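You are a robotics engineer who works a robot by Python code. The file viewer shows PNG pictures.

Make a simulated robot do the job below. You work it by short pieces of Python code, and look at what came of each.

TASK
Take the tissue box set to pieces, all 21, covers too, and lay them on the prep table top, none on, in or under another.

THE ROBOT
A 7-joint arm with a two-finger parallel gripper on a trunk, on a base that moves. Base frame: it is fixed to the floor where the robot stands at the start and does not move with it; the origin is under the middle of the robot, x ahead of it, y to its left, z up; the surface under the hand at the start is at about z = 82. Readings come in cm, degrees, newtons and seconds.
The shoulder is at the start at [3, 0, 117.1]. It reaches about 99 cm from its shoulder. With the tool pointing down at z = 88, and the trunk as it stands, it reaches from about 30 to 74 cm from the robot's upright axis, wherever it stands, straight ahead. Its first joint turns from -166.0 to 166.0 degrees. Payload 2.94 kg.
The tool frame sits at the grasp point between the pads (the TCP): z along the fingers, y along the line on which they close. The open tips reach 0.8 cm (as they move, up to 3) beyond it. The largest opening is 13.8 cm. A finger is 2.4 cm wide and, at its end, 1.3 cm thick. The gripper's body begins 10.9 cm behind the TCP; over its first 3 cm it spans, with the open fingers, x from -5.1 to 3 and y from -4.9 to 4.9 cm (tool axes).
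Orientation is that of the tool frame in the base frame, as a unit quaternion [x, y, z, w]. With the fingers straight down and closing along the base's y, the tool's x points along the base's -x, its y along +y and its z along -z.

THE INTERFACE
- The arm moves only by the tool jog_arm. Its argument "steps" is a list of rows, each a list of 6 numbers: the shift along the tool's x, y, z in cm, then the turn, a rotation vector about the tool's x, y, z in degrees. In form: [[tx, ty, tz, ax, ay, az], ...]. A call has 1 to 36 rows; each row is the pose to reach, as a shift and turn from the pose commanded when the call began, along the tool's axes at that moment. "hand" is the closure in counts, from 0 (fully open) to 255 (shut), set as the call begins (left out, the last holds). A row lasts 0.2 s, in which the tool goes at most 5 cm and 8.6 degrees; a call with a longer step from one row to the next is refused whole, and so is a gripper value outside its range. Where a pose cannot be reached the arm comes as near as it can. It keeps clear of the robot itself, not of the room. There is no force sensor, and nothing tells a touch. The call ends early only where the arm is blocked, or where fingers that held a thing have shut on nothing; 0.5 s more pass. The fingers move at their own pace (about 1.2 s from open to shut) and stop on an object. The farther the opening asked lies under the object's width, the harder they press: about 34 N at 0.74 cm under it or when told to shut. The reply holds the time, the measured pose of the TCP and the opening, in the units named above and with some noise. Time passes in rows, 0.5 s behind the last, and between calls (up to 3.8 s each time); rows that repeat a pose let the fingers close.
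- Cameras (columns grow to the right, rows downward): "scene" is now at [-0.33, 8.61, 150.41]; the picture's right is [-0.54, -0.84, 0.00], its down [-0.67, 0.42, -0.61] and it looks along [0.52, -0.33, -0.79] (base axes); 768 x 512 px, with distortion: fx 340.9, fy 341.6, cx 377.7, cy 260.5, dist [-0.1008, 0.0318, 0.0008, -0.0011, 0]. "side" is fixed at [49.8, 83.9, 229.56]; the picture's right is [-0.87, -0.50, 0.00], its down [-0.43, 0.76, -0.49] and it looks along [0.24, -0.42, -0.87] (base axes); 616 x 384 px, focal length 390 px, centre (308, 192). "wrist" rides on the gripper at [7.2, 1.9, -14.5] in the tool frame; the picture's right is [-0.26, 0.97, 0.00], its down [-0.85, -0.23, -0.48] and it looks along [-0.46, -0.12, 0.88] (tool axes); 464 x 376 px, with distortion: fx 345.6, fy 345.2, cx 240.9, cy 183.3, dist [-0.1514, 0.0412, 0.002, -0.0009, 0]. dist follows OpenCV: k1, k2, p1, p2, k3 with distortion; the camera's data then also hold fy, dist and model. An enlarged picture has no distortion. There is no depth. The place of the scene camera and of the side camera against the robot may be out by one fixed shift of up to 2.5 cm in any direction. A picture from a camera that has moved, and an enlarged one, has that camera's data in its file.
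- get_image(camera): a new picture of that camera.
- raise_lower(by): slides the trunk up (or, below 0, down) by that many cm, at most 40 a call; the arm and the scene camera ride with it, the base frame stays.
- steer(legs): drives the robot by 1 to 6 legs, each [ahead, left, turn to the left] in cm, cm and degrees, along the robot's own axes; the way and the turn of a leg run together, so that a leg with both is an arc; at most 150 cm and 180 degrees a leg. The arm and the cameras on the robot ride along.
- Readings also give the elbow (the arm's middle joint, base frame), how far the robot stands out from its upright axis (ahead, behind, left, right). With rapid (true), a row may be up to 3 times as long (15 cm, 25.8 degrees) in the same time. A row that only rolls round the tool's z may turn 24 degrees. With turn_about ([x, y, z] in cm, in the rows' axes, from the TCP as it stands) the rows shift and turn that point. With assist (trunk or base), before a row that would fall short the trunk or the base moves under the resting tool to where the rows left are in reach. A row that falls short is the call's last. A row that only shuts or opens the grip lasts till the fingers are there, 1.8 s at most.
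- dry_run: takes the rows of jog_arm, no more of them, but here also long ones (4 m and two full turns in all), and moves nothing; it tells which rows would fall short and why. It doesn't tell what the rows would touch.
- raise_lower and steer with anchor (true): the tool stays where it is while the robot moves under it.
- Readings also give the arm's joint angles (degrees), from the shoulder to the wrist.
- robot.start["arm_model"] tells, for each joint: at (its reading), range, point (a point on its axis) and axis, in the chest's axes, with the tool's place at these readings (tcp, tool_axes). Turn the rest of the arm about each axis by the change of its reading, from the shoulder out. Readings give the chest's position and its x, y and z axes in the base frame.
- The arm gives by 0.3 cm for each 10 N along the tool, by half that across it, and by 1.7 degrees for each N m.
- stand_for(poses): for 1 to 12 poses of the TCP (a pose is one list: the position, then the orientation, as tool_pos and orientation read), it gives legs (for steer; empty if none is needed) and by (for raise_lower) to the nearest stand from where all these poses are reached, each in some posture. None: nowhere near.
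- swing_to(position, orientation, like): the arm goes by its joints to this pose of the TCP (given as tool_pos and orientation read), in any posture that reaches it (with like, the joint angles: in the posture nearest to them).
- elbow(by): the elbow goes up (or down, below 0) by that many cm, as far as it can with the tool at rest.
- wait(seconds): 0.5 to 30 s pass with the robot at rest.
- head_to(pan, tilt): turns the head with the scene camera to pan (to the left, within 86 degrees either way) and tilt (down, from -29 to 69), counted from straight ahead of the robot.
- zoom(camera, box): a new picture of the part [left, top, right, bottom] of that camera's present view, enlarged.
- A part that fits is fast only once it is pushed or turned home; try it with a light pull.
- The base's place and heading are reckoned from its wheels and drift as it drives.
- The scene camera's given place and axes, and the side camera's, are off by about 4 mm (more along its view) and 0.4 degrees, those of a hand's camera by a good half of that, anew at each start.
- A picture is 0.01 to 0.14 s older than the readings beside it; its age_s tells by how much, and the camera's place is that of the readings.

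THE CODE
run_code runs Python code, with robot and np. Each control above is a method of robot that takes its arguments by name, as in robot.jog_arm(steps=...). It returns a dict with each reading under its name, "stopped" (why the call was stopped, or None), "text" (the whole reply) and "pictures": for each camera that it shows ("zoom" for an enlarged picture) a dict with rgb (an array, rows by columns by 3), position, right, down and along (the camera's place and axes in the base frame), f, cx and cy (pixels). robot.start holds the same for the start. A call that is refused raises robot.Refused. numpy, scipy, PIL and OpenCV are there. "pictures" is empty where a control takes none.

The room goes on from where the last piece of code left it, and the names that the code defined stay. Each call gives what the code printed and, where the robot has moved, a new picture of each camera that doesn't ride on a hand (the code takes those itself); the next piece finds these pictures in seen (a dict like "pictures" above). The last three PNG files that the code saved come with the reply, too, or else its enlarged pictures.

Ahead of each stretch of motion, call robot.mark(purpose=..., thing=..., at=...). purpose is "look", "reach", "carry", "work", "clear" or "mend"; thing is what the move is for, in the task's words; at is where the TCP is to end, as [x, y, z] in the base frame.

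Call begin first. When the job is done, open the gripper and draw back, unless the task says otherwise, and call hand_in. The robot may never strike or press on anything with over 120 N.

Request:
begin()

```text
The code runs in /workdir/runs/start0.
clock: 0.0
tool_pos: [43.15, -2.6, 115.7]
orientation: [0.0, 1.0, 0.0, 0.0]
grip_width: 13.78
joint angles: [17.8, 5.0, 15.1, 106.8, -1.4, 68.3, -2.2]
elbow: [9.36, -1.45, 152.59]
trunk travel left (down, up): [-39.1, 6.3]
robot x, y, heading: [0.1, -0.21, -0.0]
stands out: [48.3, 28.3, 28.3, 28.3]
chest position: [-0.07, -0.18, 117.07]
chest axes: [[1.0, 0.0, 0.0], [0.0, 1.0, 0.0], [0.0, 0.0, 1.0]]
head pan, tilt: [-32.5, 52.2]
at 0 s; pictures: scene, side
```

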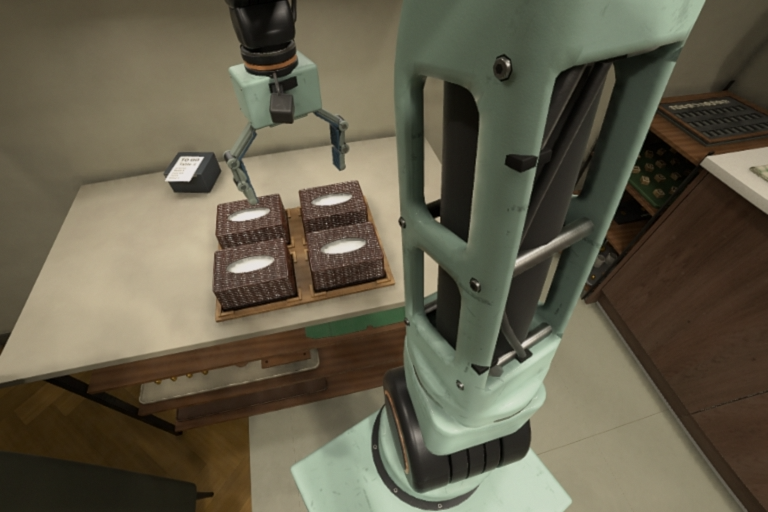

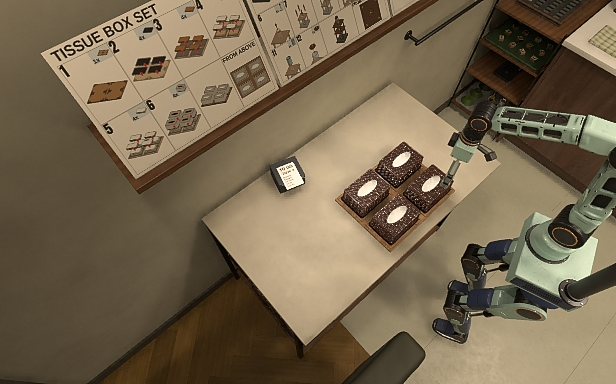

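```python
print(robot.start.keys())
print(robot.start['arm_model'])
for k,v in robot.start['pictures'].items():
    print(k,{a:b for a,b in v.items() if a!='rgb'})
r=robot.zoom(camera='side',box=[30,0,290,190])
r=robot.zoom(camera='side',box=[320,130,480,260])
r=robot.zoom(camera='scene',box=[190,160,420,330])
```

```text
dict_keys(['stopped', 'text', 'clock', 'tool_pos', 'orientation', 'grip_width', 'joint angles', 'elbow', 'trunk travel left (down, up)', 'robot x, y, heading', 'stands out', 'chest position', 'chest axes', 'head pan, tilt', 'pictures', 'arm_model'])
{'at': [17.77, 5.04, 15.13, 106.81, -1.42, 68.32, -2.17], 'range': [[-164.0, 164.0], [-84.0, 118.0], [-147.0, 147.0], [2.0, 147.0], [-164.0, 164.0], [-115.0, 115.0], [-172.0, 172.0]], 'point': [[3.0, 0.0, -14.0], [3.0, 0.0, 0.0], [3.9, -0.29, 10.76], [9.42, -1.12, 35.57], [21.08, -1.65, 34.61], [43.18, -2.49, 25.82], [43.18, -2.49, 18.82]], 'axis': [[0.0, 0.0, -1.0], [0.3052, 0.9523, 0.0], [0.0837, -0.0268, 0.9961], [0.047, 0.9986, 0.0229], [0.9286, -0.0353, -0.3693], [0.0379, 0.9993, -0.0002], [0.0001, -0.0002, -1.0]], 'slides': [False, False, False, False, False, False, False], 'tcp': [43.18, -2.49, -1.38], 'tool_axes': [[-1.0, 0.0, -0.0001], [0.0, 1.0, -0.0002], [0.0001, -0.0002, -1.0]]}
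scene {'position': array([ -0.33,   8.61, 150.41]), 'right': array([-0.5375, -0.8432,  0.    ]), 'down': array([-0.6667,  0.425 , -0.6123]), 'along': array([ 0.5163, -0.3291, -0.7906]), 'f': 340.9, 'cx': 377.7, 'cy': 260.5, 'fy': 341.6, 'dist': array([-0.1008,  0.0318,  0.0008, -0.0011,  0.    ]), 'model': 'radial', 'age_s': 0.05}
wrist {'position': array([ 35.9 ,  -0.51, 130.29]), 'right': array([ 0.2619,  0.9651, -0.0017]), 'down': array([ 0.8488, -0.2294,  0.4762]), 'along': array([ 0.4593, -0.1261, -0.8793]), 'f': 345.6, 'cx': 240.9, 'cy': 183.3, 'fy': 345.2, 'dist': array([-0.1514,  0.0412,  0.002 , -0.0009,  0.    ]), 'model': 'radial', 'age_s': 0.048}
side {'position': array([ 49.8 ,  83.9 , 229.56]), 'right': array([-0.868 , -0.4965,  0.    ]), 'down': array([-0.4338,  0.7584, -0.4865]), 'along': array([ 0.2416, -0.4223, -0.8737]), 'f': 389.9, 'cx': 308.0, 'cy': 192.0, 'age_s': 0.027}
at 0 s; pictures: 002_zoom.png, 003_zoom.png, 004_zoom.png
```

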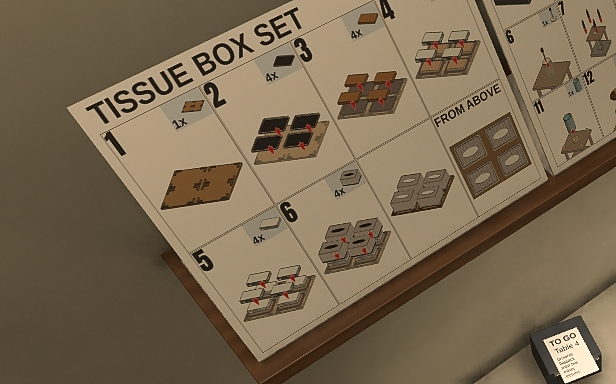

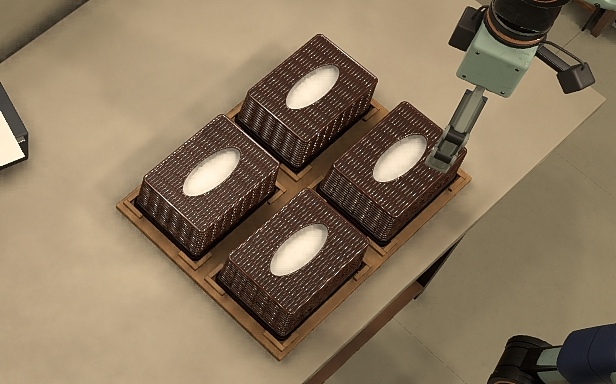

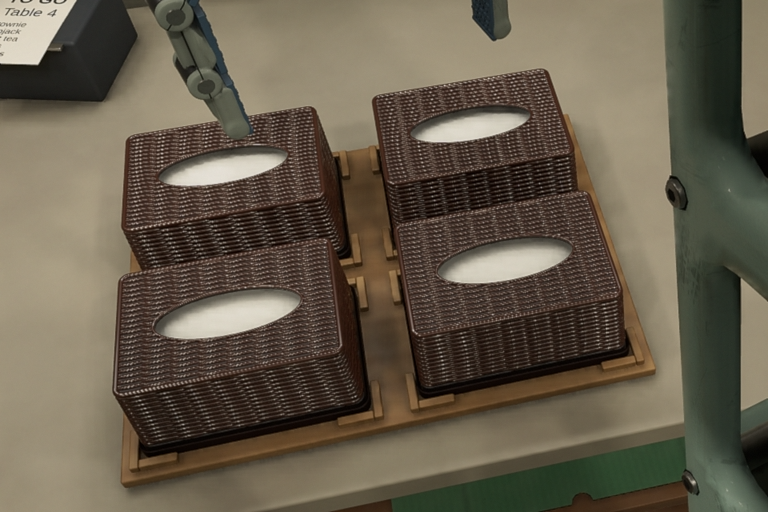

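```python
r=robot.zoom(camera='side',box=[70,15,190,110])
r=robot.zoom(camera='side',box=[160,0,270,75])
r=robot.zoom(camera='side',box=[110,80,240,165])
```

```text
at 0 s; pictures: 005_zoom.png, 006_zoom.png, 007_zoom.png
```

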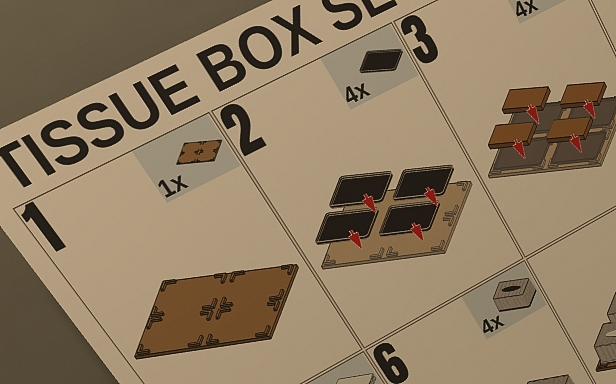

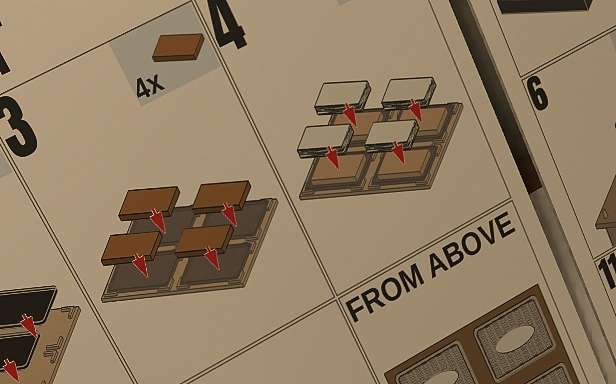

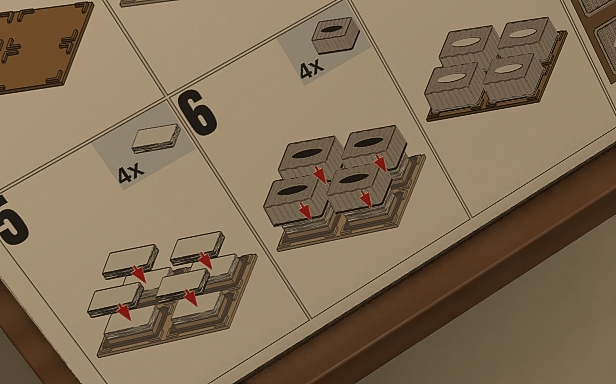

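```python
import cv2
from PIL import Image, ImageDraw
from scipy.spatial.transform import Rotation as Rot
def KD(c):
    K=np.array([[c['f'],0,c['cx']],[0,c.get('fy',c['f']),c['cy']],[0,0,1.]])
    D=np.array(c.get('dist',np.zeros(5)),float) if c.get('dist') is not None else np.zeros(5)
    return K,D
def ray(c,uv):
    K,D=KD(c)
    p=cv2.undistortPointsIter(np.array(uv,float).reshape(-1,1,2),K,D,None,None,(cv2.TERM_CRITERIA_COUNT|cv2.TERM_CRITERIA_EPS,50,1e-9)).reshape(-1,2)
    d=p[:,:1]*np.array(c['right'])+p[:,1:]*np.array(c['down'])+np.array(c['along'])
    return d/np.linalg.norm(d,axis=1,keepdims=True)
def hit(c,uv,z):
    d=ray(c,uv);o=np.array(c['position'])
    return o+d*((z-o[2])/d[:,2:3])
def proj(c,P):
    K,D=KD(c)
    P=np.array(P,float).reshape(-1,3)-np.array(c['position'])
    Q=np.stack([P@np.array(c['right']),P@np.array(c['down']),P@np.array(c['along'])],1)
    return cv2.projectPoints(Q,np.zeros(3),np.zeros(3),K,D)[0].reshape(-1,2)
def tri(obs):
    A=np.zeros((3,3));b=np.zeros(3)
    for c,uv in obs:
        d=ray(c,uv)[0];M=np.eye(3)-np.outer(d,d);A+=M;b+=M@np.array(c['position'])
    p=np.linalg.solve(A,b)
    return p,[float(np.linalg.norm(np.cross(p-c['position'],ray(c,uv)[0]))) for c,uv in obs]
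np.set_printoptions(precision=2,suppress=True,linewidth=160)
S0=robot.start['pictures']
zs=robot.zoom(camera='side',box=[320,130,480,260])['pictures']['zoom']
zc=robot.zoom(camera='scene',box=[190,160,420,330])['pictures']['zoom']
print({a:b for a,b in zs.items() if a!='rgb'})
print({a:b for a,b in zc.items() if a!='rgb'})
print('table side',hit(S0['side'],[[201,218],[304,345],[393,83],[501,163]],82))
print('table scene',hit(S0['scene'],[[81,185],[0,380],[423,137],[0,357]],82))
# tray corners
print(tri([(zs,[280,356]),(zc,[122,483])]))
print(tri([(zs,[471,177]),(zc,[655,370])]))
# cover corners
print(tri([(zs,[283,314]),(zc,[114,394])]))
print(tri([(zs,[229,258]),(zc,[120,277])]))
print(tri([(zs,[320,34]),(zc,[546,69])]))
print(tri([(zs,[144,177]),(zc,[127,135])]))
def ortho(c,z,x0,x1,y0,y1,s=8):
    # picture: up = +x, left = +y
    xs=np.arange(x1,x0,-1/s);ys=np.arange(y1,y0,-1/s)
    X,Y=np.meshgrid(xs,ys,indexing='ij')
    uv=proj(c,np.stack([X.ravel(),Y.ravel(),np.full(X.size,z)],1)).astype(np.float32).reshape(X.shape+(2,))
    im=cv2.remap(np.ascontiguousarray(c['rgb']),uv[...,0],uv[...,1],cv2.INTER_LINEAR)
    for x in range(int(np.ceil(x0/10)*10),int(x1),10):
        cv2.line(im,(0,int((x1-x)*s)),(im.shape[1],int((x1-x)*s)),(0,160,255),1);cv2.putText(im,str(x),(2,int((x1-x)*s)-2),0,0.4,(255,255,0))
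    for y in range(int(np.ceil(y0/10)*10),int(y1),10):
        cv2.line(im,(int((y1-y)*s),0),(int((y1-y)*s),im.shape[0]),(0,160,255),1);cv2.putText(im,str(y),(int((y1-y)*s)+2,12),0,0.4,(255,255,0))
    return im
Image.fromarray(ortho(S0['side'],82,0,130,-70,80,6)).save('o1.png')
Image.fromarray(ortho(S0['scene'],82,0,130,-70,80,6)).save('o2.png')
Image.fromarray(S0['wrist']['rgb']).save('w.png')
```

```text
{'position': array([ 49.8 ,  83.9 , 229.56]), 'right': array([-0.87, -0.5 ,  0.  ]), 'down': array([-0.43,  0.76, -0.49]), 'along': array([ 0.24, -0.42, -0.87]), 'f': 1151.6, 'cx': 36.2, 'cy': 183.1, 'age_s': 0.027}
{'position': array([ -0.33,   8.61, 150.41]), 'right': array([-0.54, -0.84,  0.  ]), 'down': array([-0.67,  0.42, -0.61]), 'along': array([ 0.52, -0.33, -0.79]), 'f': 993.9, 'cx': 605.0, 'cy': 303.4, 'age_s': 0.05}
table side [[123.22  45.55  82.  ]
 [ 60.93  67.32  82.  ]
 [ 84.53 -64.63  82.  ]
 [ 22.35 -43.74  82.  ]]
table scene [[124.04  46.07  82.  ]
 [ 60.5   64.95  82.  ]
 [ 82.95 -63.86  82.  ]
 [ 66.68  65.36  82.  ]]
(array([48.59, 20.21, 83.47]), [0.1418573010626048, 0.14185730106262065])
(array([ 35.69, -19.21,  83.11]), [0.06330281944468132, 0.06330281944469948])
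(array([50.76, 17.58, 90.4 ]), [0.03671616428784658, 0.03671616428783008])
(array([60.26, 14.14, 91.36]), [0.14398041934137829, 0.14398041934138378])
(array([ 64.14, -25.95,  91.25]), [0.14239256716985924, 0.14239256716987567])
(array([75.56,  9.02, 91.66]), [0.03778075565620922, 0.037780755656211945])
at 0 s; pictures: o1.png, o2.png, w.png
```

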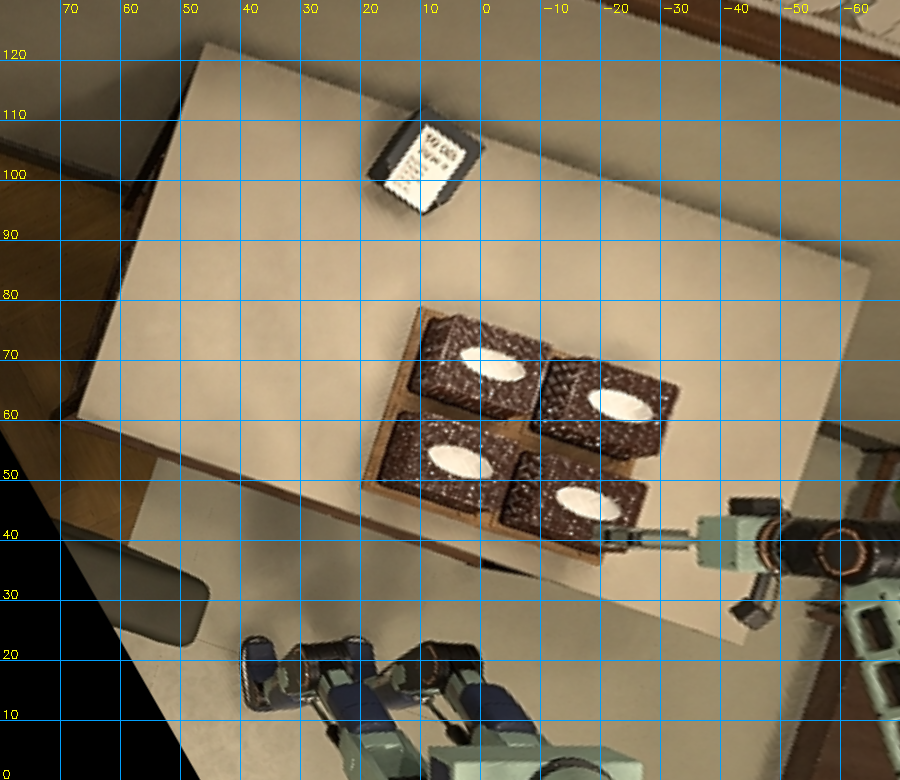

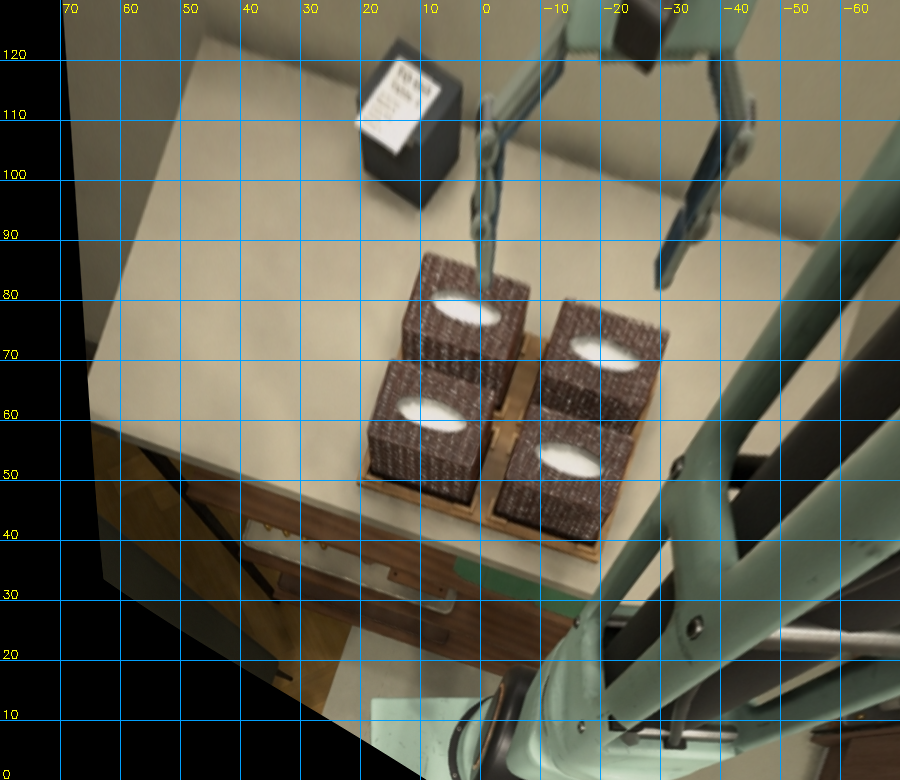

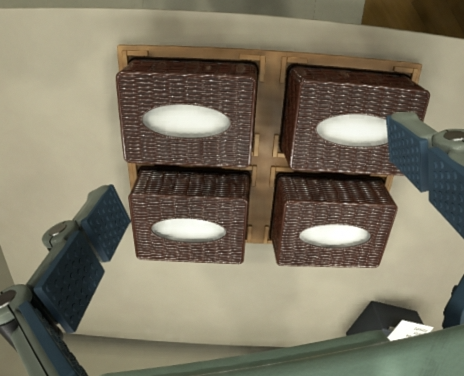

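```python
zw=robot.zoom(camera='wrist',box=[105,30,275,180])['pictures']['zoom']
zw2=robot.zoom(camera='wrist',box=[265,40,440,190])['pictures']['zoom']
zw3=robot.zoom(camera='wrist',box=[120,100,410,290])['pictures']['zoom']
for z in (zw,zw2,zw3): print({a:b for a,b in z.items() if a!='rgb'},z['rgb'].shape)
def save(c,name,s=2):
    im=Image.fromarray(c['rgb'] if isinstance(c,dict) else c)
    im.resize((im.width*s,im.height*s),Image.BICUBIC).save(name)
save(zw,'a.png');save(zw2,'b.png');save(zw3,'c.png')
```

```text
{'position': array([ 35.9 ,  -0.51, 130.29]), 'right': array([ 0.26,  0.97, -0.  ]), 'down': array([ 0.85, -0.23,  0.48]), 'along': array([ 0.46, -0.13, -0.88]), 'f': 824.9, 'cx': 361.0, 'cy': 388.0, 'age_s': 0.048} (380, 464, 3)
{'position': array([ 35.9 ,  -0.51, 130.29]), 'right': array([ 0.26,  0.97, -0.  ]), 'down': array([ 0.85, -0.23,  0.48]), 'along': array([ 0.46, -0.13, -0.88]), 'f': 806.7, 'cx': -48.6, 'cy': 364.3, 'age_s': 0.048} (380, 464, 3)
{'position': array([ 35.9 ,  -0.51, 130.29]), 'right': array([ 0.26,  0.97, -0.  ]), 'down': array([ 0.85, -0.23,  0.48]), 'along': array([ 0.46, -0.13, -0.88]), 'f': 529.6, 'cx': 191.0, 'cy': 171.3, 'age_s': 0.048} (380, 464, 3)
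at 0 s; pictures: a.png, b.png, c.png
```

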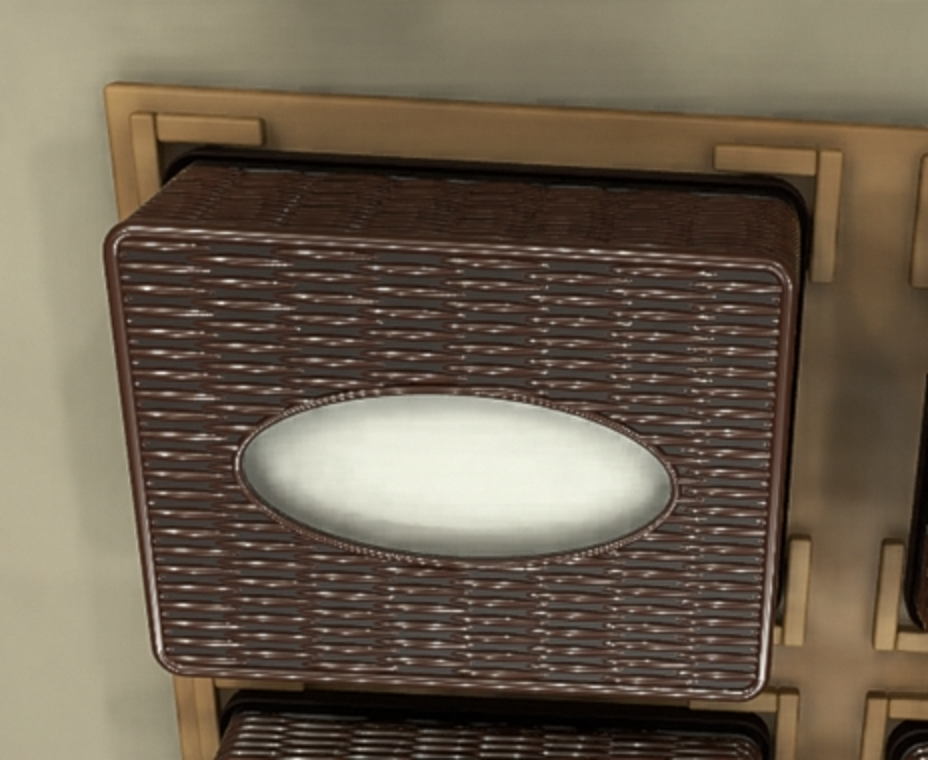

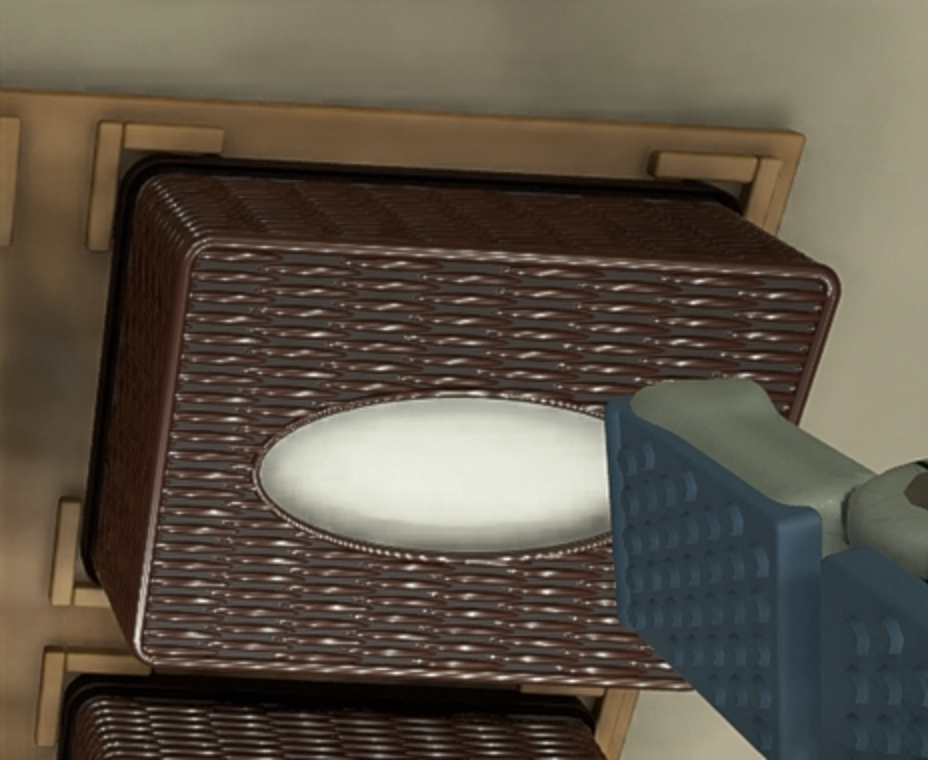

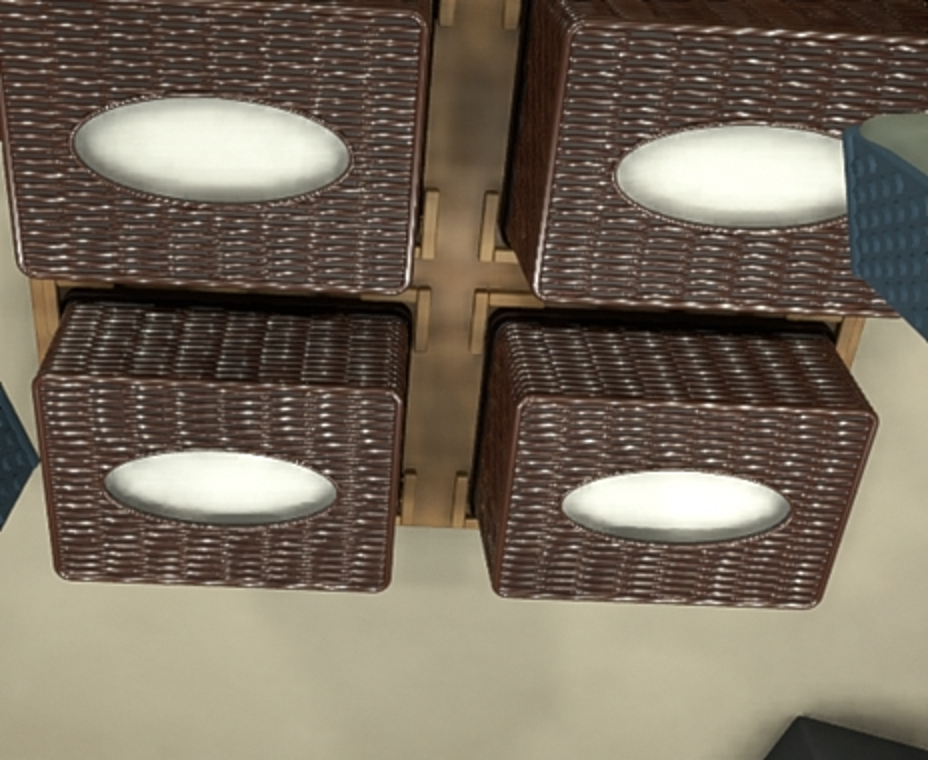

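```python
zc1=robot.zoom(camera='scene',box=[260,255,350,315])['pictures']['zoom']
zs1=robot.zoom(camera='side',box=[350,195,430,255])['pictures']['zoom']
zc2=robot.zoom(camera='scene',box=[190,50,400,215])['pictures']['zoom']
```

```text
at 0 s; pictures: 013_zoom.png, 014_zoom.png, 015_zoom.png
```

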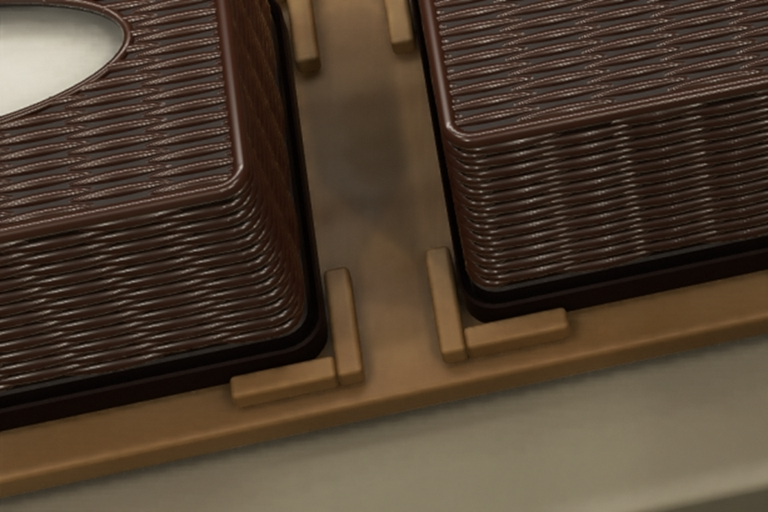

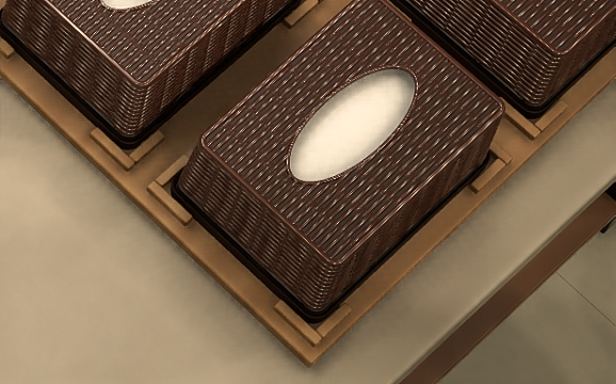

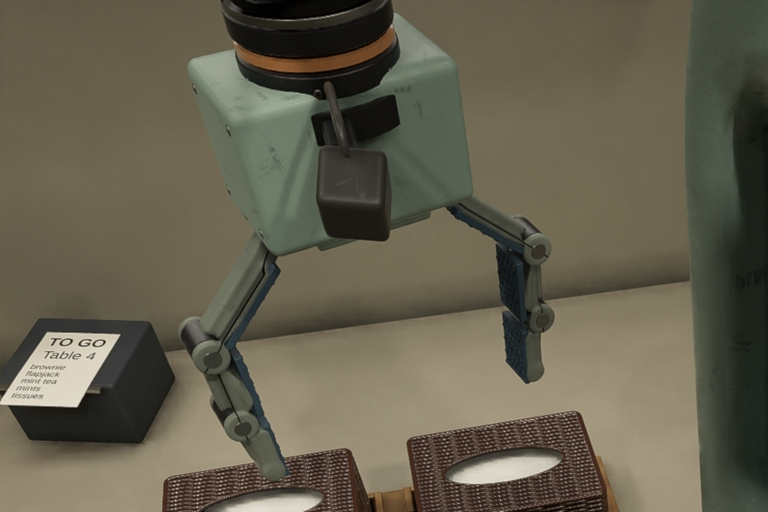

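```python
TH=np.radians(-19.1)
U=np.array([np.cos(TH),np.sin(TH),0]);V=np.array([-np.sin(TH),np.cos(TH),0]);Z=np.array([0,0,1.])
M=np.stack([U,V,Z])
def toT(P): return np.array(P)@M.T
def toB(P): return np.array(P)@M
h=lambda p:[(p[0]-0.5)/2,(p[1]-0.5)/2]
F={
'trayFR':[(zw,h([106,84])),(zc,[655,372]),(zs,[471,177])],
'trayFL':[(zw2,h([804,133])),(zc,[122,484]),(zs1,[311,364])],
'ovFR_r':[(zw,h([238,464])),(zc,[573,247]),(zs,[424,136])],
'ovFR_l':[(zw,h([676,489])),(zc,[437,274]),(zs,[376,180])],
'ovFL_r':[(zw2,h([256,472])),(zc,[303,297]),(zs,[323,225])],
'ovBR_r':[(zw3,h([104,482])),(zc,[532,114]),(zs,[335,66])],
'ovBR_l':[(zw3,h([337,494])),(zc,[410,134]),(zs,[289,108])],
'ovBL_r':[(zw3,h([561,505])),(zc,[289,154]),(zs,[237,149])],
'ovBL_l':[(zw3,h([791,509])),(zc,[157,178]),(zs,[185,196])],
}
for k,o in F.items():
    p,e=tri(o);print(k,toT(p),np.array(e),toT(tri(o[:2])[0]),toT(tri([o[0],o[2]])[0]),toT(tri(o[1:])[0]))
for zt in (90.5,91.2):
  print(zt)
  print('FR',toT(hit(zw,[h(p) for p in ([450,240],[450,688],[125,450],[785,480])],zt)))
  print('FL',toT(hit(zw2,[h(p) for p in ([500,248],[450,678],[158,450],[828,340])],zt)))
  print('BR',toT(hit(zw3,[h(p) for p in ([220,380],[220,586],[42,480],[398,490])],zt)))
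  print('BL',toT(hit(zw3,[h(p) for p in ([690,402],[660,603],[505,500],[850,510])],zt)))
print('tray',toT(hit(zs,[[280,356],[471,177],[117,206]],83)))
print('tab',toT(hit(S0['side'],[[201,218],[304,345],[393,83],[501,163]],82)))
print('printer',toT(hit(zc2,[[27,440],[142,443],[175,378]],82)))
```

```text
trayFR [39.87 -5.83 83.2 ] [1.01 0.55 0.54] [40.23 -5.94 81.89] [39.33 -3.14 87.98] [39.98 -6.51 82.96]
trayFL [38.99 35.48 83.93] [0.54 0.58 0.05] [38.87 35.31 84.24] [38.95 35.77 84.52] [39.16 35.18 83.2 ]
ovFR_r [47.39 -0.74 91.32] [0.97 0.7  0.3 ] [47.96 -0.84 90.22] [46.65  0.94 94.05] [47.56 -1.41 91.04]
ovFR_l [46.97 10.04 91.9 ] [0.92 0.76 0.25] [47.4  10.14 90.97] [46.58 10.94 93.69] [47.23  9.33 91.22]
ovFL_r [47.15 20.21 91.59] [0.75 0.78 0.12] [46.69 20.03 92.3 ] [46.95 20.75 92.41] [47.56 19.66 90.77]
ovBR_r [63.67 -0.54 90.98] [1.02 0.74 0.31] [65.19 -0.78 89.21] [62.99  0.47 92.22] [63.94 -1.22 90.74]
ovBR_l [62.8  10.26 91.86] [0.87 0.74 0.19] [62.99 10.33 91.55] [62.34 10.95 92.81] [63.2   9.62 91.33]
ovBL_r [62.92 20.5  91.68] [0.78 0.72 0.21] [60.91 20.03 93.74] [62.63 20.99 92.3 ] [63.43 19.96 91.04]
ovBL_l [62.41 31.1  91.73] [0.58 0.59 0.18] [60.16 29.97 94.1 ] [62.24 31.44 92.03] [62.87 30.78 91.19]
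90.5
FR [[41.84  5.36 90.5 ]
 [53.42  5.24 90.5 ]
 [47.44 -2.73 90.5 ]
 [47.08 13.66 90.5 ]]
FL [[41.43 26.14 90.5 ]
 [52.96 27.59 90.5 ]
 [47.03 18.63 90.5 ]
 [43.07 34.79 90.5 ]]
BR [[57.91  5.74 90.5 ]
 [69.59  5.69 90.5 ]
 [63.82 -2.45 90.5 ]
 [63.25 13.92 90.5 ]]
BL [[57.6  26.38 90.5 ]
 [69.17 27.3  90.5 ]
 [63.47 18.92 90.5 ]
 [62.92 35.04 90.5 ]]
91.2
FR [[41.7   5.46 91.2 ]
 [53.08  5.35 91.2 ]
 [47.21 -2.49 91.2 ]
 [46.85 13.61 91.2 ]]
FL [[41.3  25.87 91.2 ]
 [52.63 27.31 91.2 ]
 [46.8  18.5  91.2 ]
 [42.91 34.37 91.2 ]]
BR [[57.49  5.84 91.2 ]
 [68.97  5.78 91.2 ]
 [63.3  -2.21 91.2 ]
 [62.73 13.87 91.2 ]]
BL [[57.19 26.11 91.2 ]
 [68.55 27.02 91.2 ]
 [62.95 18.78 91.2 ]
 [62.42 34.63 91.2 ]]
tray [[39.49 34.71 83.  ]
 [40.07 -6.62 83.  ]
 [70.58 35.61 83.  ]]
tab [[101.53  83.37  82.  ]
 [ 35.54  83.55  82.  ]
 [101.03 -33.41  82.  ]
 [ 35.43 -34.02  82.  ]]
printer [[89.46 51.75 82.  ]
 [86.17 39.98 82.  ]
 [96.68 37.14 82.  ]]
at 0 s; pictures: none, as the robot has not moved
```

```python
from scipy.optimize import least_squares
def adj(c,dp,dr):
    R=Rot.from_rotvec(np.radians(dr)).as_matrix();d=dict(c)
    d['position']=np.array(c['position'])+dp
    for k in('right','down','along'): d[k]=R@np.array(c[k])
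    return d
def kind(c):
    z=c['position'][2]
    return 0 if z<140 else (1 if z<200 else 2)
keys=list(F)
def res(x):
    sh=x[:3];r=list(sh/1.5)
    cams=x[3:21].reshape(3,6)
    for i in range(3):
        s=0.55 if i==0 else 1
        r+=list(cams[i,:3]/(0.3*s))+list(cams[i,3:]/(0.25*s))
    for j,k in enumerate(keys):
        P=x[21+3*j:24+3*j]
        for c,uv in F[k]:
            i=kind(c);cc=adj(c,cams[i,:3]+(sh if i else 0),cams[i,3:])
            r+=list((proj(cc,P)[0]-uv)/1.5)
    return np.array(r)
x0=np.concatenate([np.zeros(21)]+[tri(F[k])[0] for k in keys])
s=least_squares(res,x0);x=s.x
print(s.cost,x[:3]);print(x[3:21].reshape(3,6))
for j,k in enumerate(keys): print(k,toT(x[21+3*j:24+3*j]))
cams=x[3:21].reshape(3,6);sh=x[:3]
zg=robot.zoom(camera='scene',box=[215,115,360,215])['pictures']['zoom']
zg2=robot.zoom(camera='side',box=[420,130,520,195])['pictures']['zoom']
for n,c in(('a.png',zg),('b.png',zg2),('c.png',S0['wrist'])):
    i=kind(c);cc=adj(c,cams[i,:3]+(sh if i else 0),cams[i,3:])
    im=cv2.resize(c['rgb'],None,fx=2,fy=2,interpolation=cv2.INTER_CUBIC)
    for sx in(-1.2,1.2):
        for sy in(-6.9,6.9):
            p=proj(cc,[43.15+sx,-2.6+sy,114.9])[0]*2+.5
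            cv2.circle(im,(int(p[0]),int(p[1])),3,(255,0,0),-1)
    Image.fromarray(im).save(n)
```

```text
4.458710998479833 [ 0.61  1.35 -0.3 ]
[[-0.01 -0.02  0.    0.   -0.02  0.  ]
 [ 0.03  0.07 -0.04 -0.05  0.12  0.13]
 [-0.01 -0.01  0.03  0.01 -0.03 -0.1 ]]
trayFR [39.95 -4.95 82.66]
trayFL [39.18 36.67 82.82]
ovFR_r [47.51  0.13 90.85]
ovFR_l [47.36 10.92 90.83]
ovFL_r [47.44 21.18 90.61]
ovBR_r [63.83  0.35 90.51]
ovBR_l [63.23 11.13 91.04]
ovBL_r [63.42 21.48 90.73]
ovBL_l [62.93 32.24 90.75]
at 0 s; pictures: a.png, b.png, c.png
```

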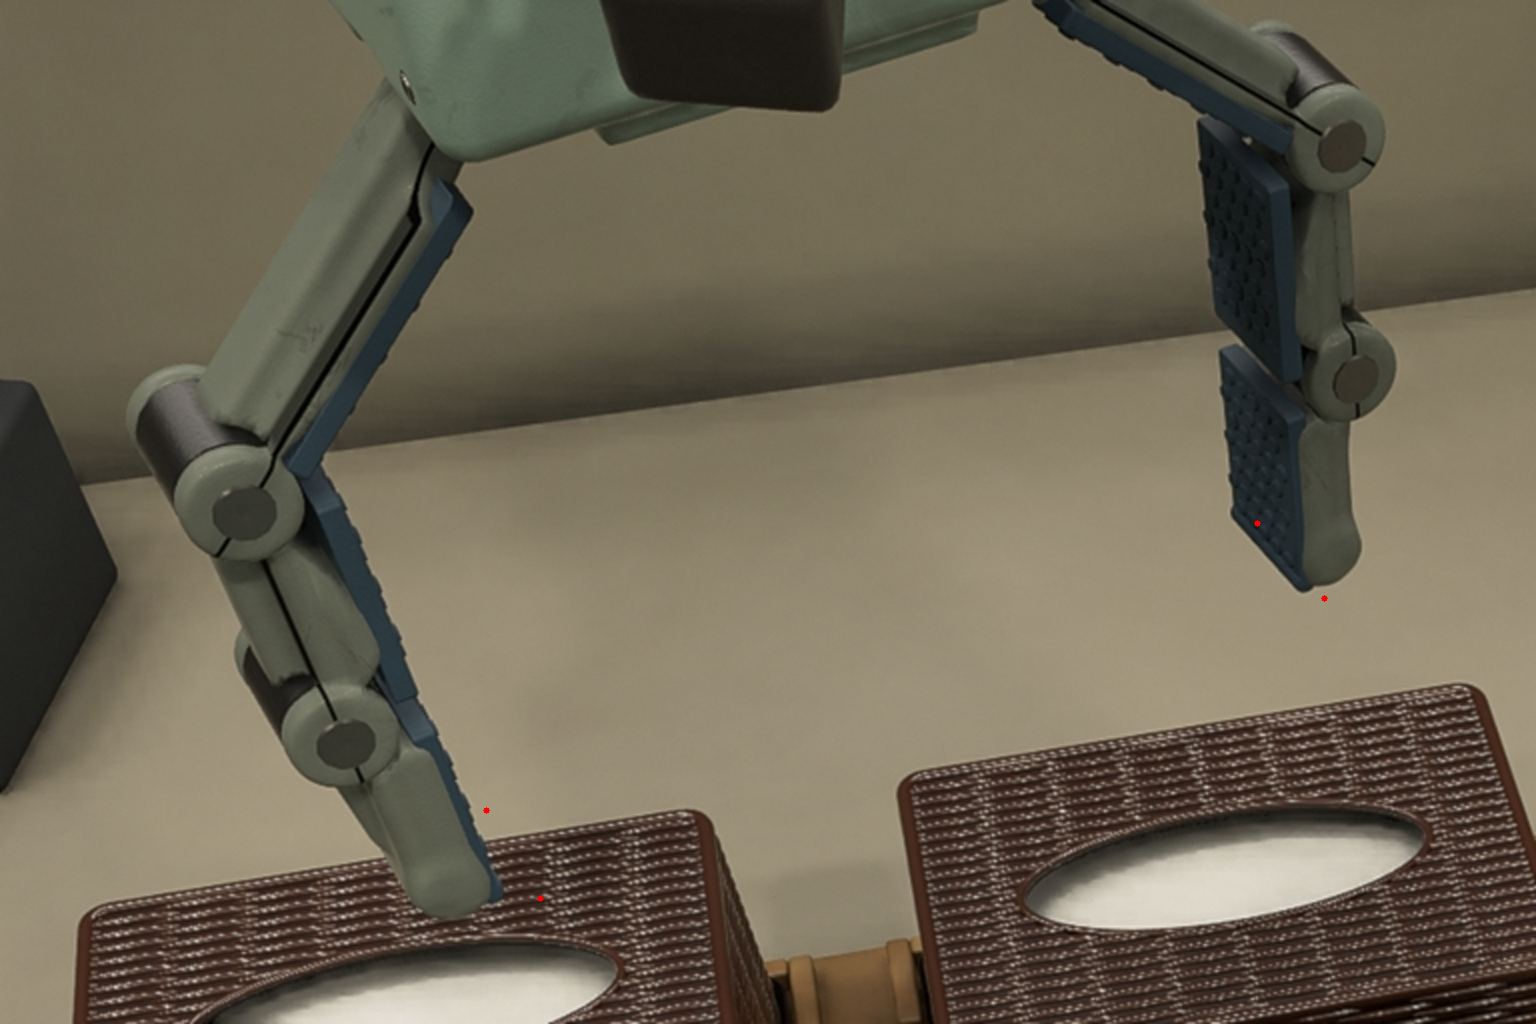

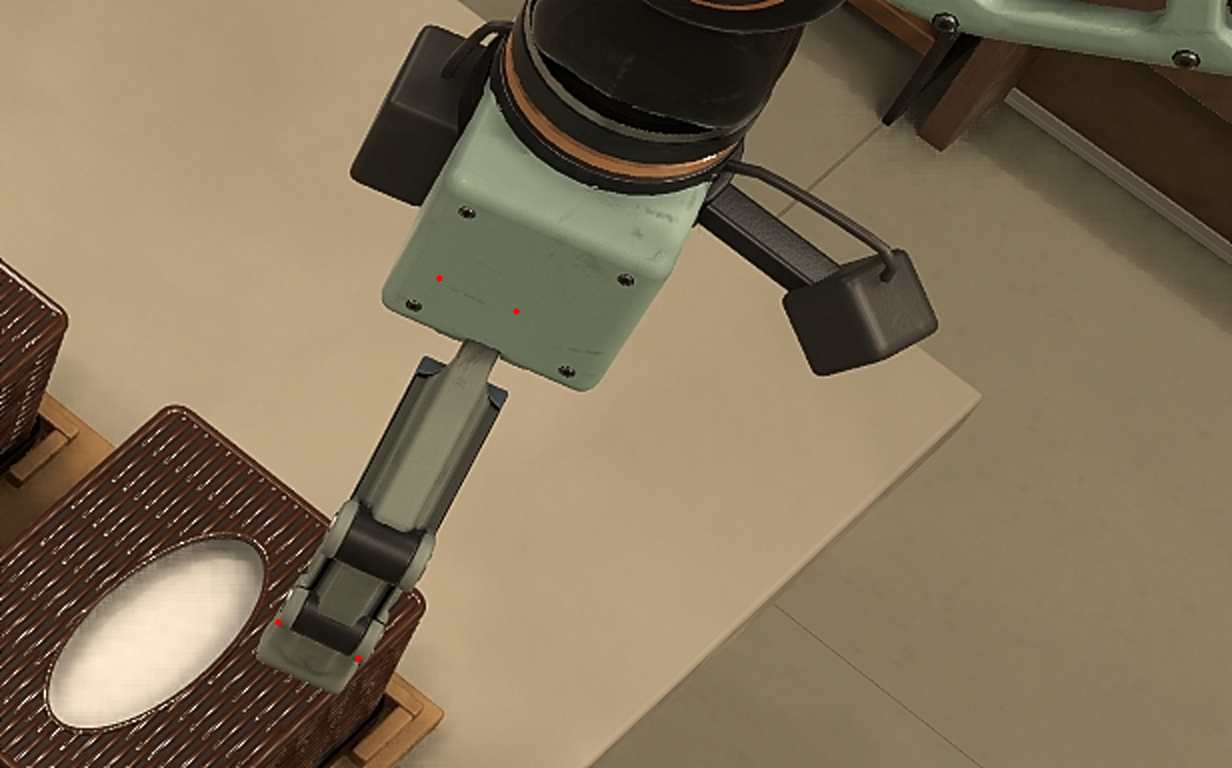

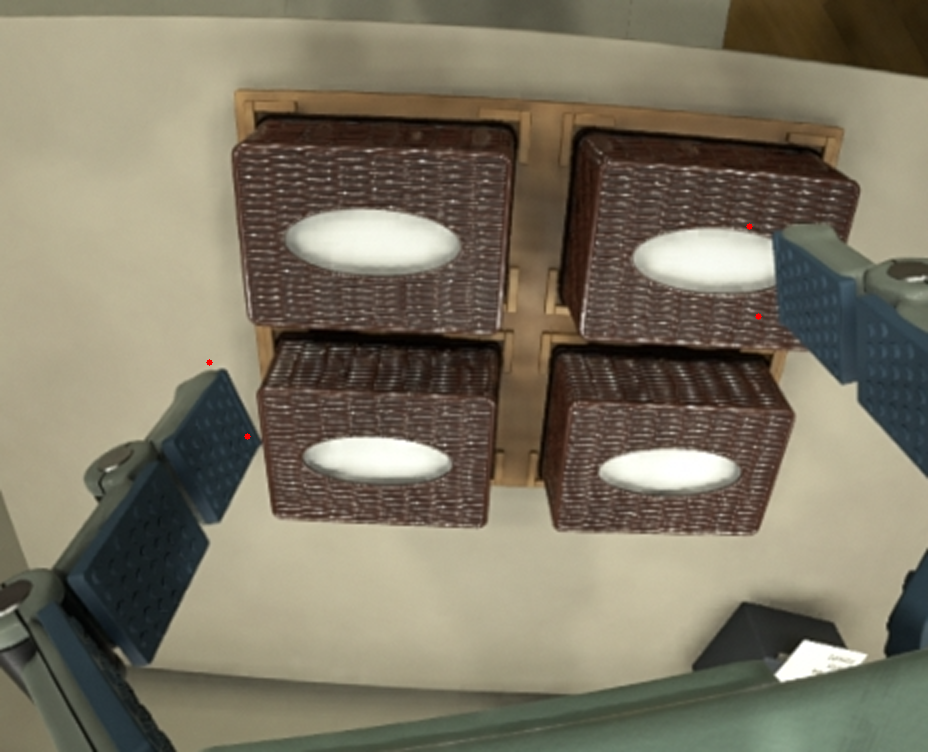

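```python
L=[robot.get_image(camera='wrist') for i in range(8)]
print(L[0].keys())
for r in L: print(r.get('tool_pos'),r.get('orientation'),r['pictures']['wrist']['position'],r['pictures']['wrist']['along']*100,r.get('clock'))
print(L[0]['text'])
```

```text
dict_keys(['stopped', 'text', 'taken', 'pictures'])
None None [ 35.9   -0.51 130.29] [ 45.93 -12.61 -87.93] None
None None [ 35.9   -0.51 130.29] [ 45.93 -12.61 -87.93] None
None None [ 35.9   -0.51 130.29] [ 45.93 -12.61 -87.93] None
None None [ 35.9   -0.51 130.29] [ 45.93 -12.61 -87.93] None
None None [ 35.9   -0.51 130.29] [ 45.93 -12.61 -87.93] None
None None [ 35.9   -0.51 130.29] [ 45.93 -12.61 -87.93] None
None None [ 35.9   -0.51 130.29] [ 45.93 -12.61 -87.93] None
None None [ 35.9   -0.51 130.29] [ 45.93 -12.61 -87.93] None
taken
at 0 s; pictures: none, as the robot has not moved
```

```python
W0=S0['wrist']
tips=[(W0,h([775,234]),(-1.2,6.9)),(W0,h([780,320]),(1.2,6.9)),(W0,h([224,369]),(-1.2,-6.9)),(W0,h([262,442]),(1.2,-6.9)),
      (zg,h([502,899]),(-1.2,6.9)),(zg,h([1303,591]),(-1.2,-6.9)),(zg,h([1232,515]),(1.2,-6.9))]
def res2(x):
    r=list(res(x[:-4]));t=x[-4:];r+=list(t/np.array([.12,.15,.2,.1]))
    sh=x[:3];cams=x[3:21].reshape(3,6)
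    for c,uv,(a,b) in tips:
        i=kind(c);cc=adj(c,cams[i,:3]+(sh if i else 0),cams[i,3:])
        r+=list((proj(cc,np.array([43.15+a,-2.46+b+np.sign(b)*t[3],114.95])+t[:3])[0]-uv)/1.2)
    return np.array(r)
s=least_squares(res2,np.concatenate([x0,np.zeros(4)]));x=s.x
cov=np.linalg.inv(s.jac.T@s.jac);sd=np.sqrt(np.diag(cov))
print(s.cost,x[:3],x[-4:]);print(x[3:21].reshape(3,6));print(s.fun[-14:])
for j,k in enumerate(keys): print(k,toT(x[21+3*j:24+3*j]),sd[21+3*j:24+3*j])
cams=x[3:21].reshape(3,6);sh=x[:3]
def camR(c): return np.stack([c['right'],c['down'],c['along']],1)
WC=(camR(W0).T@cams[0,:3],camR(W0).T@cams[0,3:])
def fixw(c): return adj(c,camR(c)@WC[0],camR(c)@WC[1])
def fixc(c): return adj(c,cams[1,:3]+sh,cams[1,3:])
def fixs(c): return adj(c,cams[2,:3]+sh,cams[2,3:])
def orthoT(c,z,u0,u1,v0,v1,s=8,g=5):
    xs=np.arange(u1,u0,-1/s);ys=np.arange(v1,v0,-1/s)
    X,Y=np.meshgrid(xs,ys,indexing='ij')
    P=toB(np.stack([X.ravel(),Y.ravel(),np.full(X.size,z)],1))
    uv=proj(c,P).astype(np.float32)
    Q=(P-c['position'])@camR(c);uv[(Q[:,2]<=0)|(np.hypot(Q[:,0],Q[:,1])>1.8*Q[:,2])]=-10
    uv=uv.reshape(X.shape+(2,))
    im=cv2.remap(np.ascontiguousarray(c['rgb']),uv[...,0],uv[...,1],cv2.INTER_CUBIC)
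    ov=im.copy()
    if g:
      for x in range(int(np.ceil(u0/g)*g),int(u1)+1,g):
        cv2.line(ov,(0,int(round((u1-x)*s))),(im.shape[1],int(round((u1-x)*s))),(0,160,255),1);cv2.putText(ov,str(x),(2,int((u1-x)*s)-2),0,0.45,(255,0,0))
      for y in range(int(np.ceil(v0/g)*g),int(v1)+1,g):
        cv2.line(ov,(int(round((v1-y)*s)),0),(int(round((v1-y)*s)),im.shape[0]),(0,160,255),1);cv2.putText(ov,str(y),(int((v1-y)*s)+2,12),0,0.45,(255,0,0))
    return cv2.addWeighted(im,0.45,ov,0.55,0)
Image.fromarray(orthoT(fixw(W0),90.8,36,75,-8,40,20)).save('a.png')
Image.fromarray(orthoT(fixs(zs),90.8,36,75,-8,40,20)).save('b.png')
Image.fromarray(orthoT(fixs(S0['side']),82,-40,110,-80,120,5,10)).save('c.png')
```

```text
8.850301245593549 [ 0.65  1.18 -0.43] [0.07 0.14 0.05 0.07]
[[-0.15 -0.18 -0.03  0.02 -0.01 -0.02]
 [ 0.06  0.1  -0.02 -0.01  0.17  0.04]
 [-0.03 -0.05  0.01 -0.01  0.01 -0.14]]
[-0.63 -0.92  0.32  0.67 -0.11 -0.27 -0.31  0.44 -0.14 -0.6  -0.82  0.1   0.79  0.65]
trayFR [39.84 -5.09 82.74] [0.15 0.23 0.45]
trayFL [39.11 36.44 82.87] [0.17 0.18 0.29]
ovFR_r [47.39 -0.04 90.88] [0.17 0.21 0.4 ]
ovFR_l [47.26 10.72 90.86] [0.18 0.15 0.37]
ovFL_r [47.35 20.96 90.63] [0.19 0.15 0.33]
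ovBR_r [63.71  0.16 90.49] [0.3  0.27 0.43]
ovBR_l [63.12 10.92 91.02] [0.29 0.2  0.39]
ovBL_r [63.32 21.25 90.71] [0.29 0.17 0.35]
ovBL_l [62.83 32.   90.74] [0.28 0.17 0.32]
at 0 s; pictures: a.png, b.png, c.png
```

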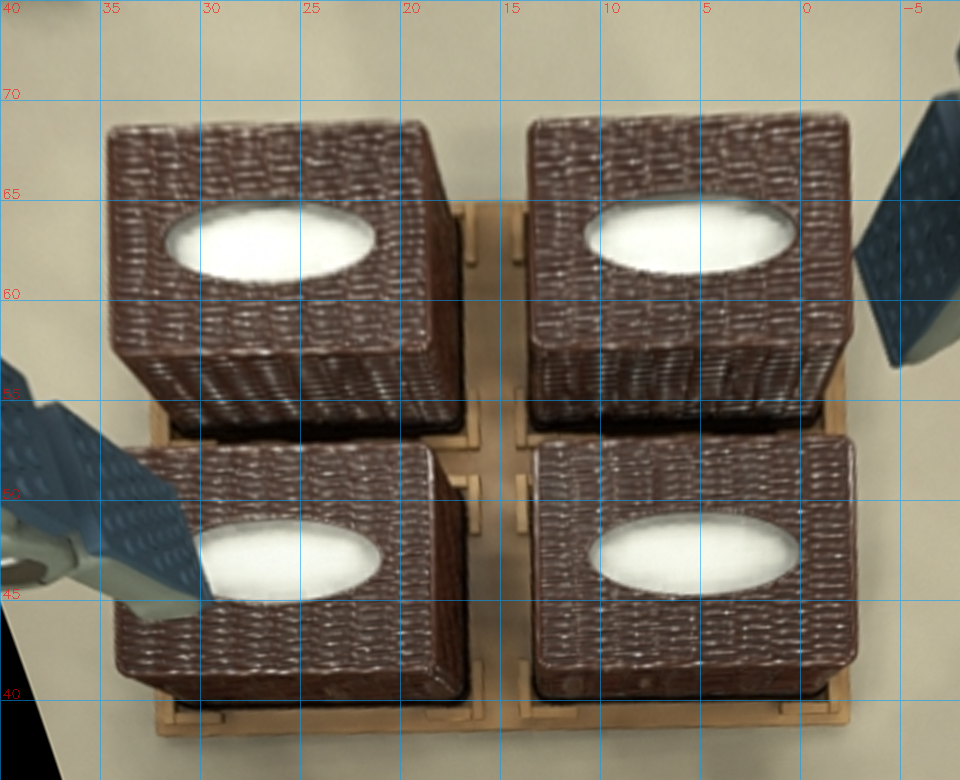

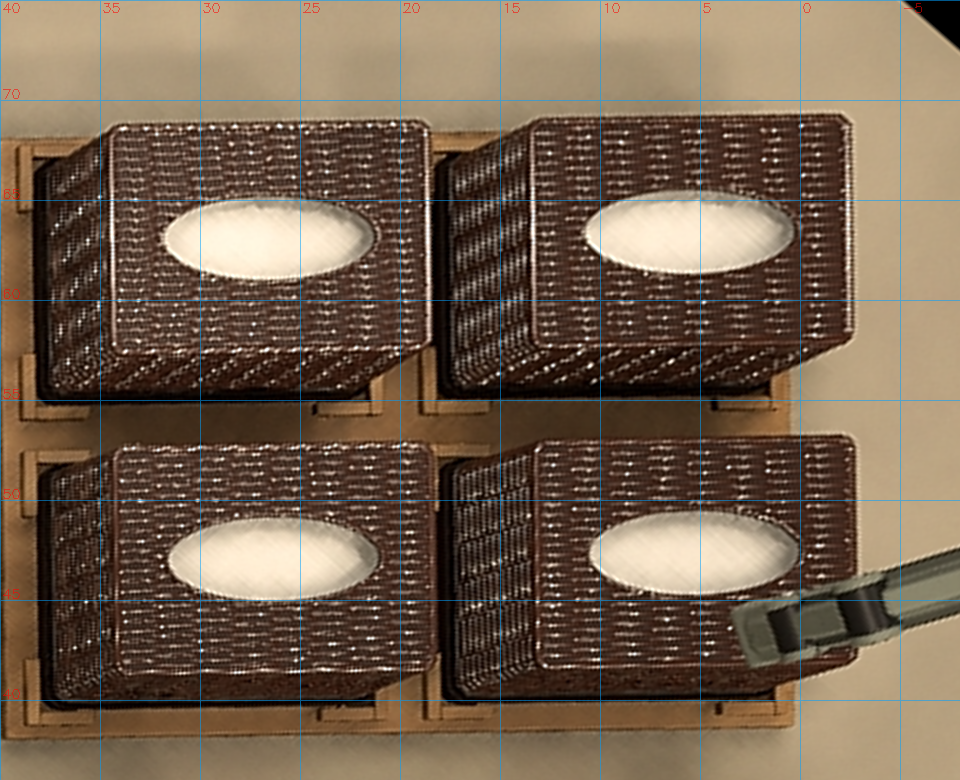

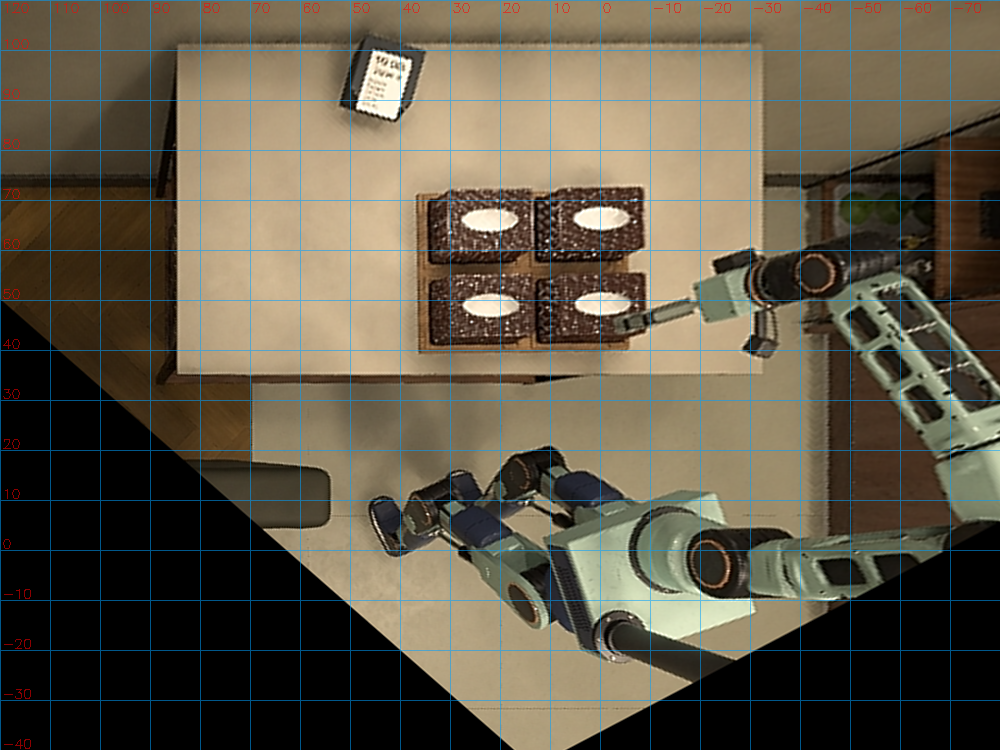

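```python
zb1=robot.zoom(camera='side',box=[300,270,480,384])['pictures']['zoom']
zb2=robot.zoom(camera='scene',box=[0,340,260,512])['pictures']['zoom']
zb3=robot.zoom(camera='side',box=[380,150,616,384])['pictures']['zoom']
```

```text
at 0 s; pictures: 026_zoom.png, 027_zoom.png, 028_zoom.png
```

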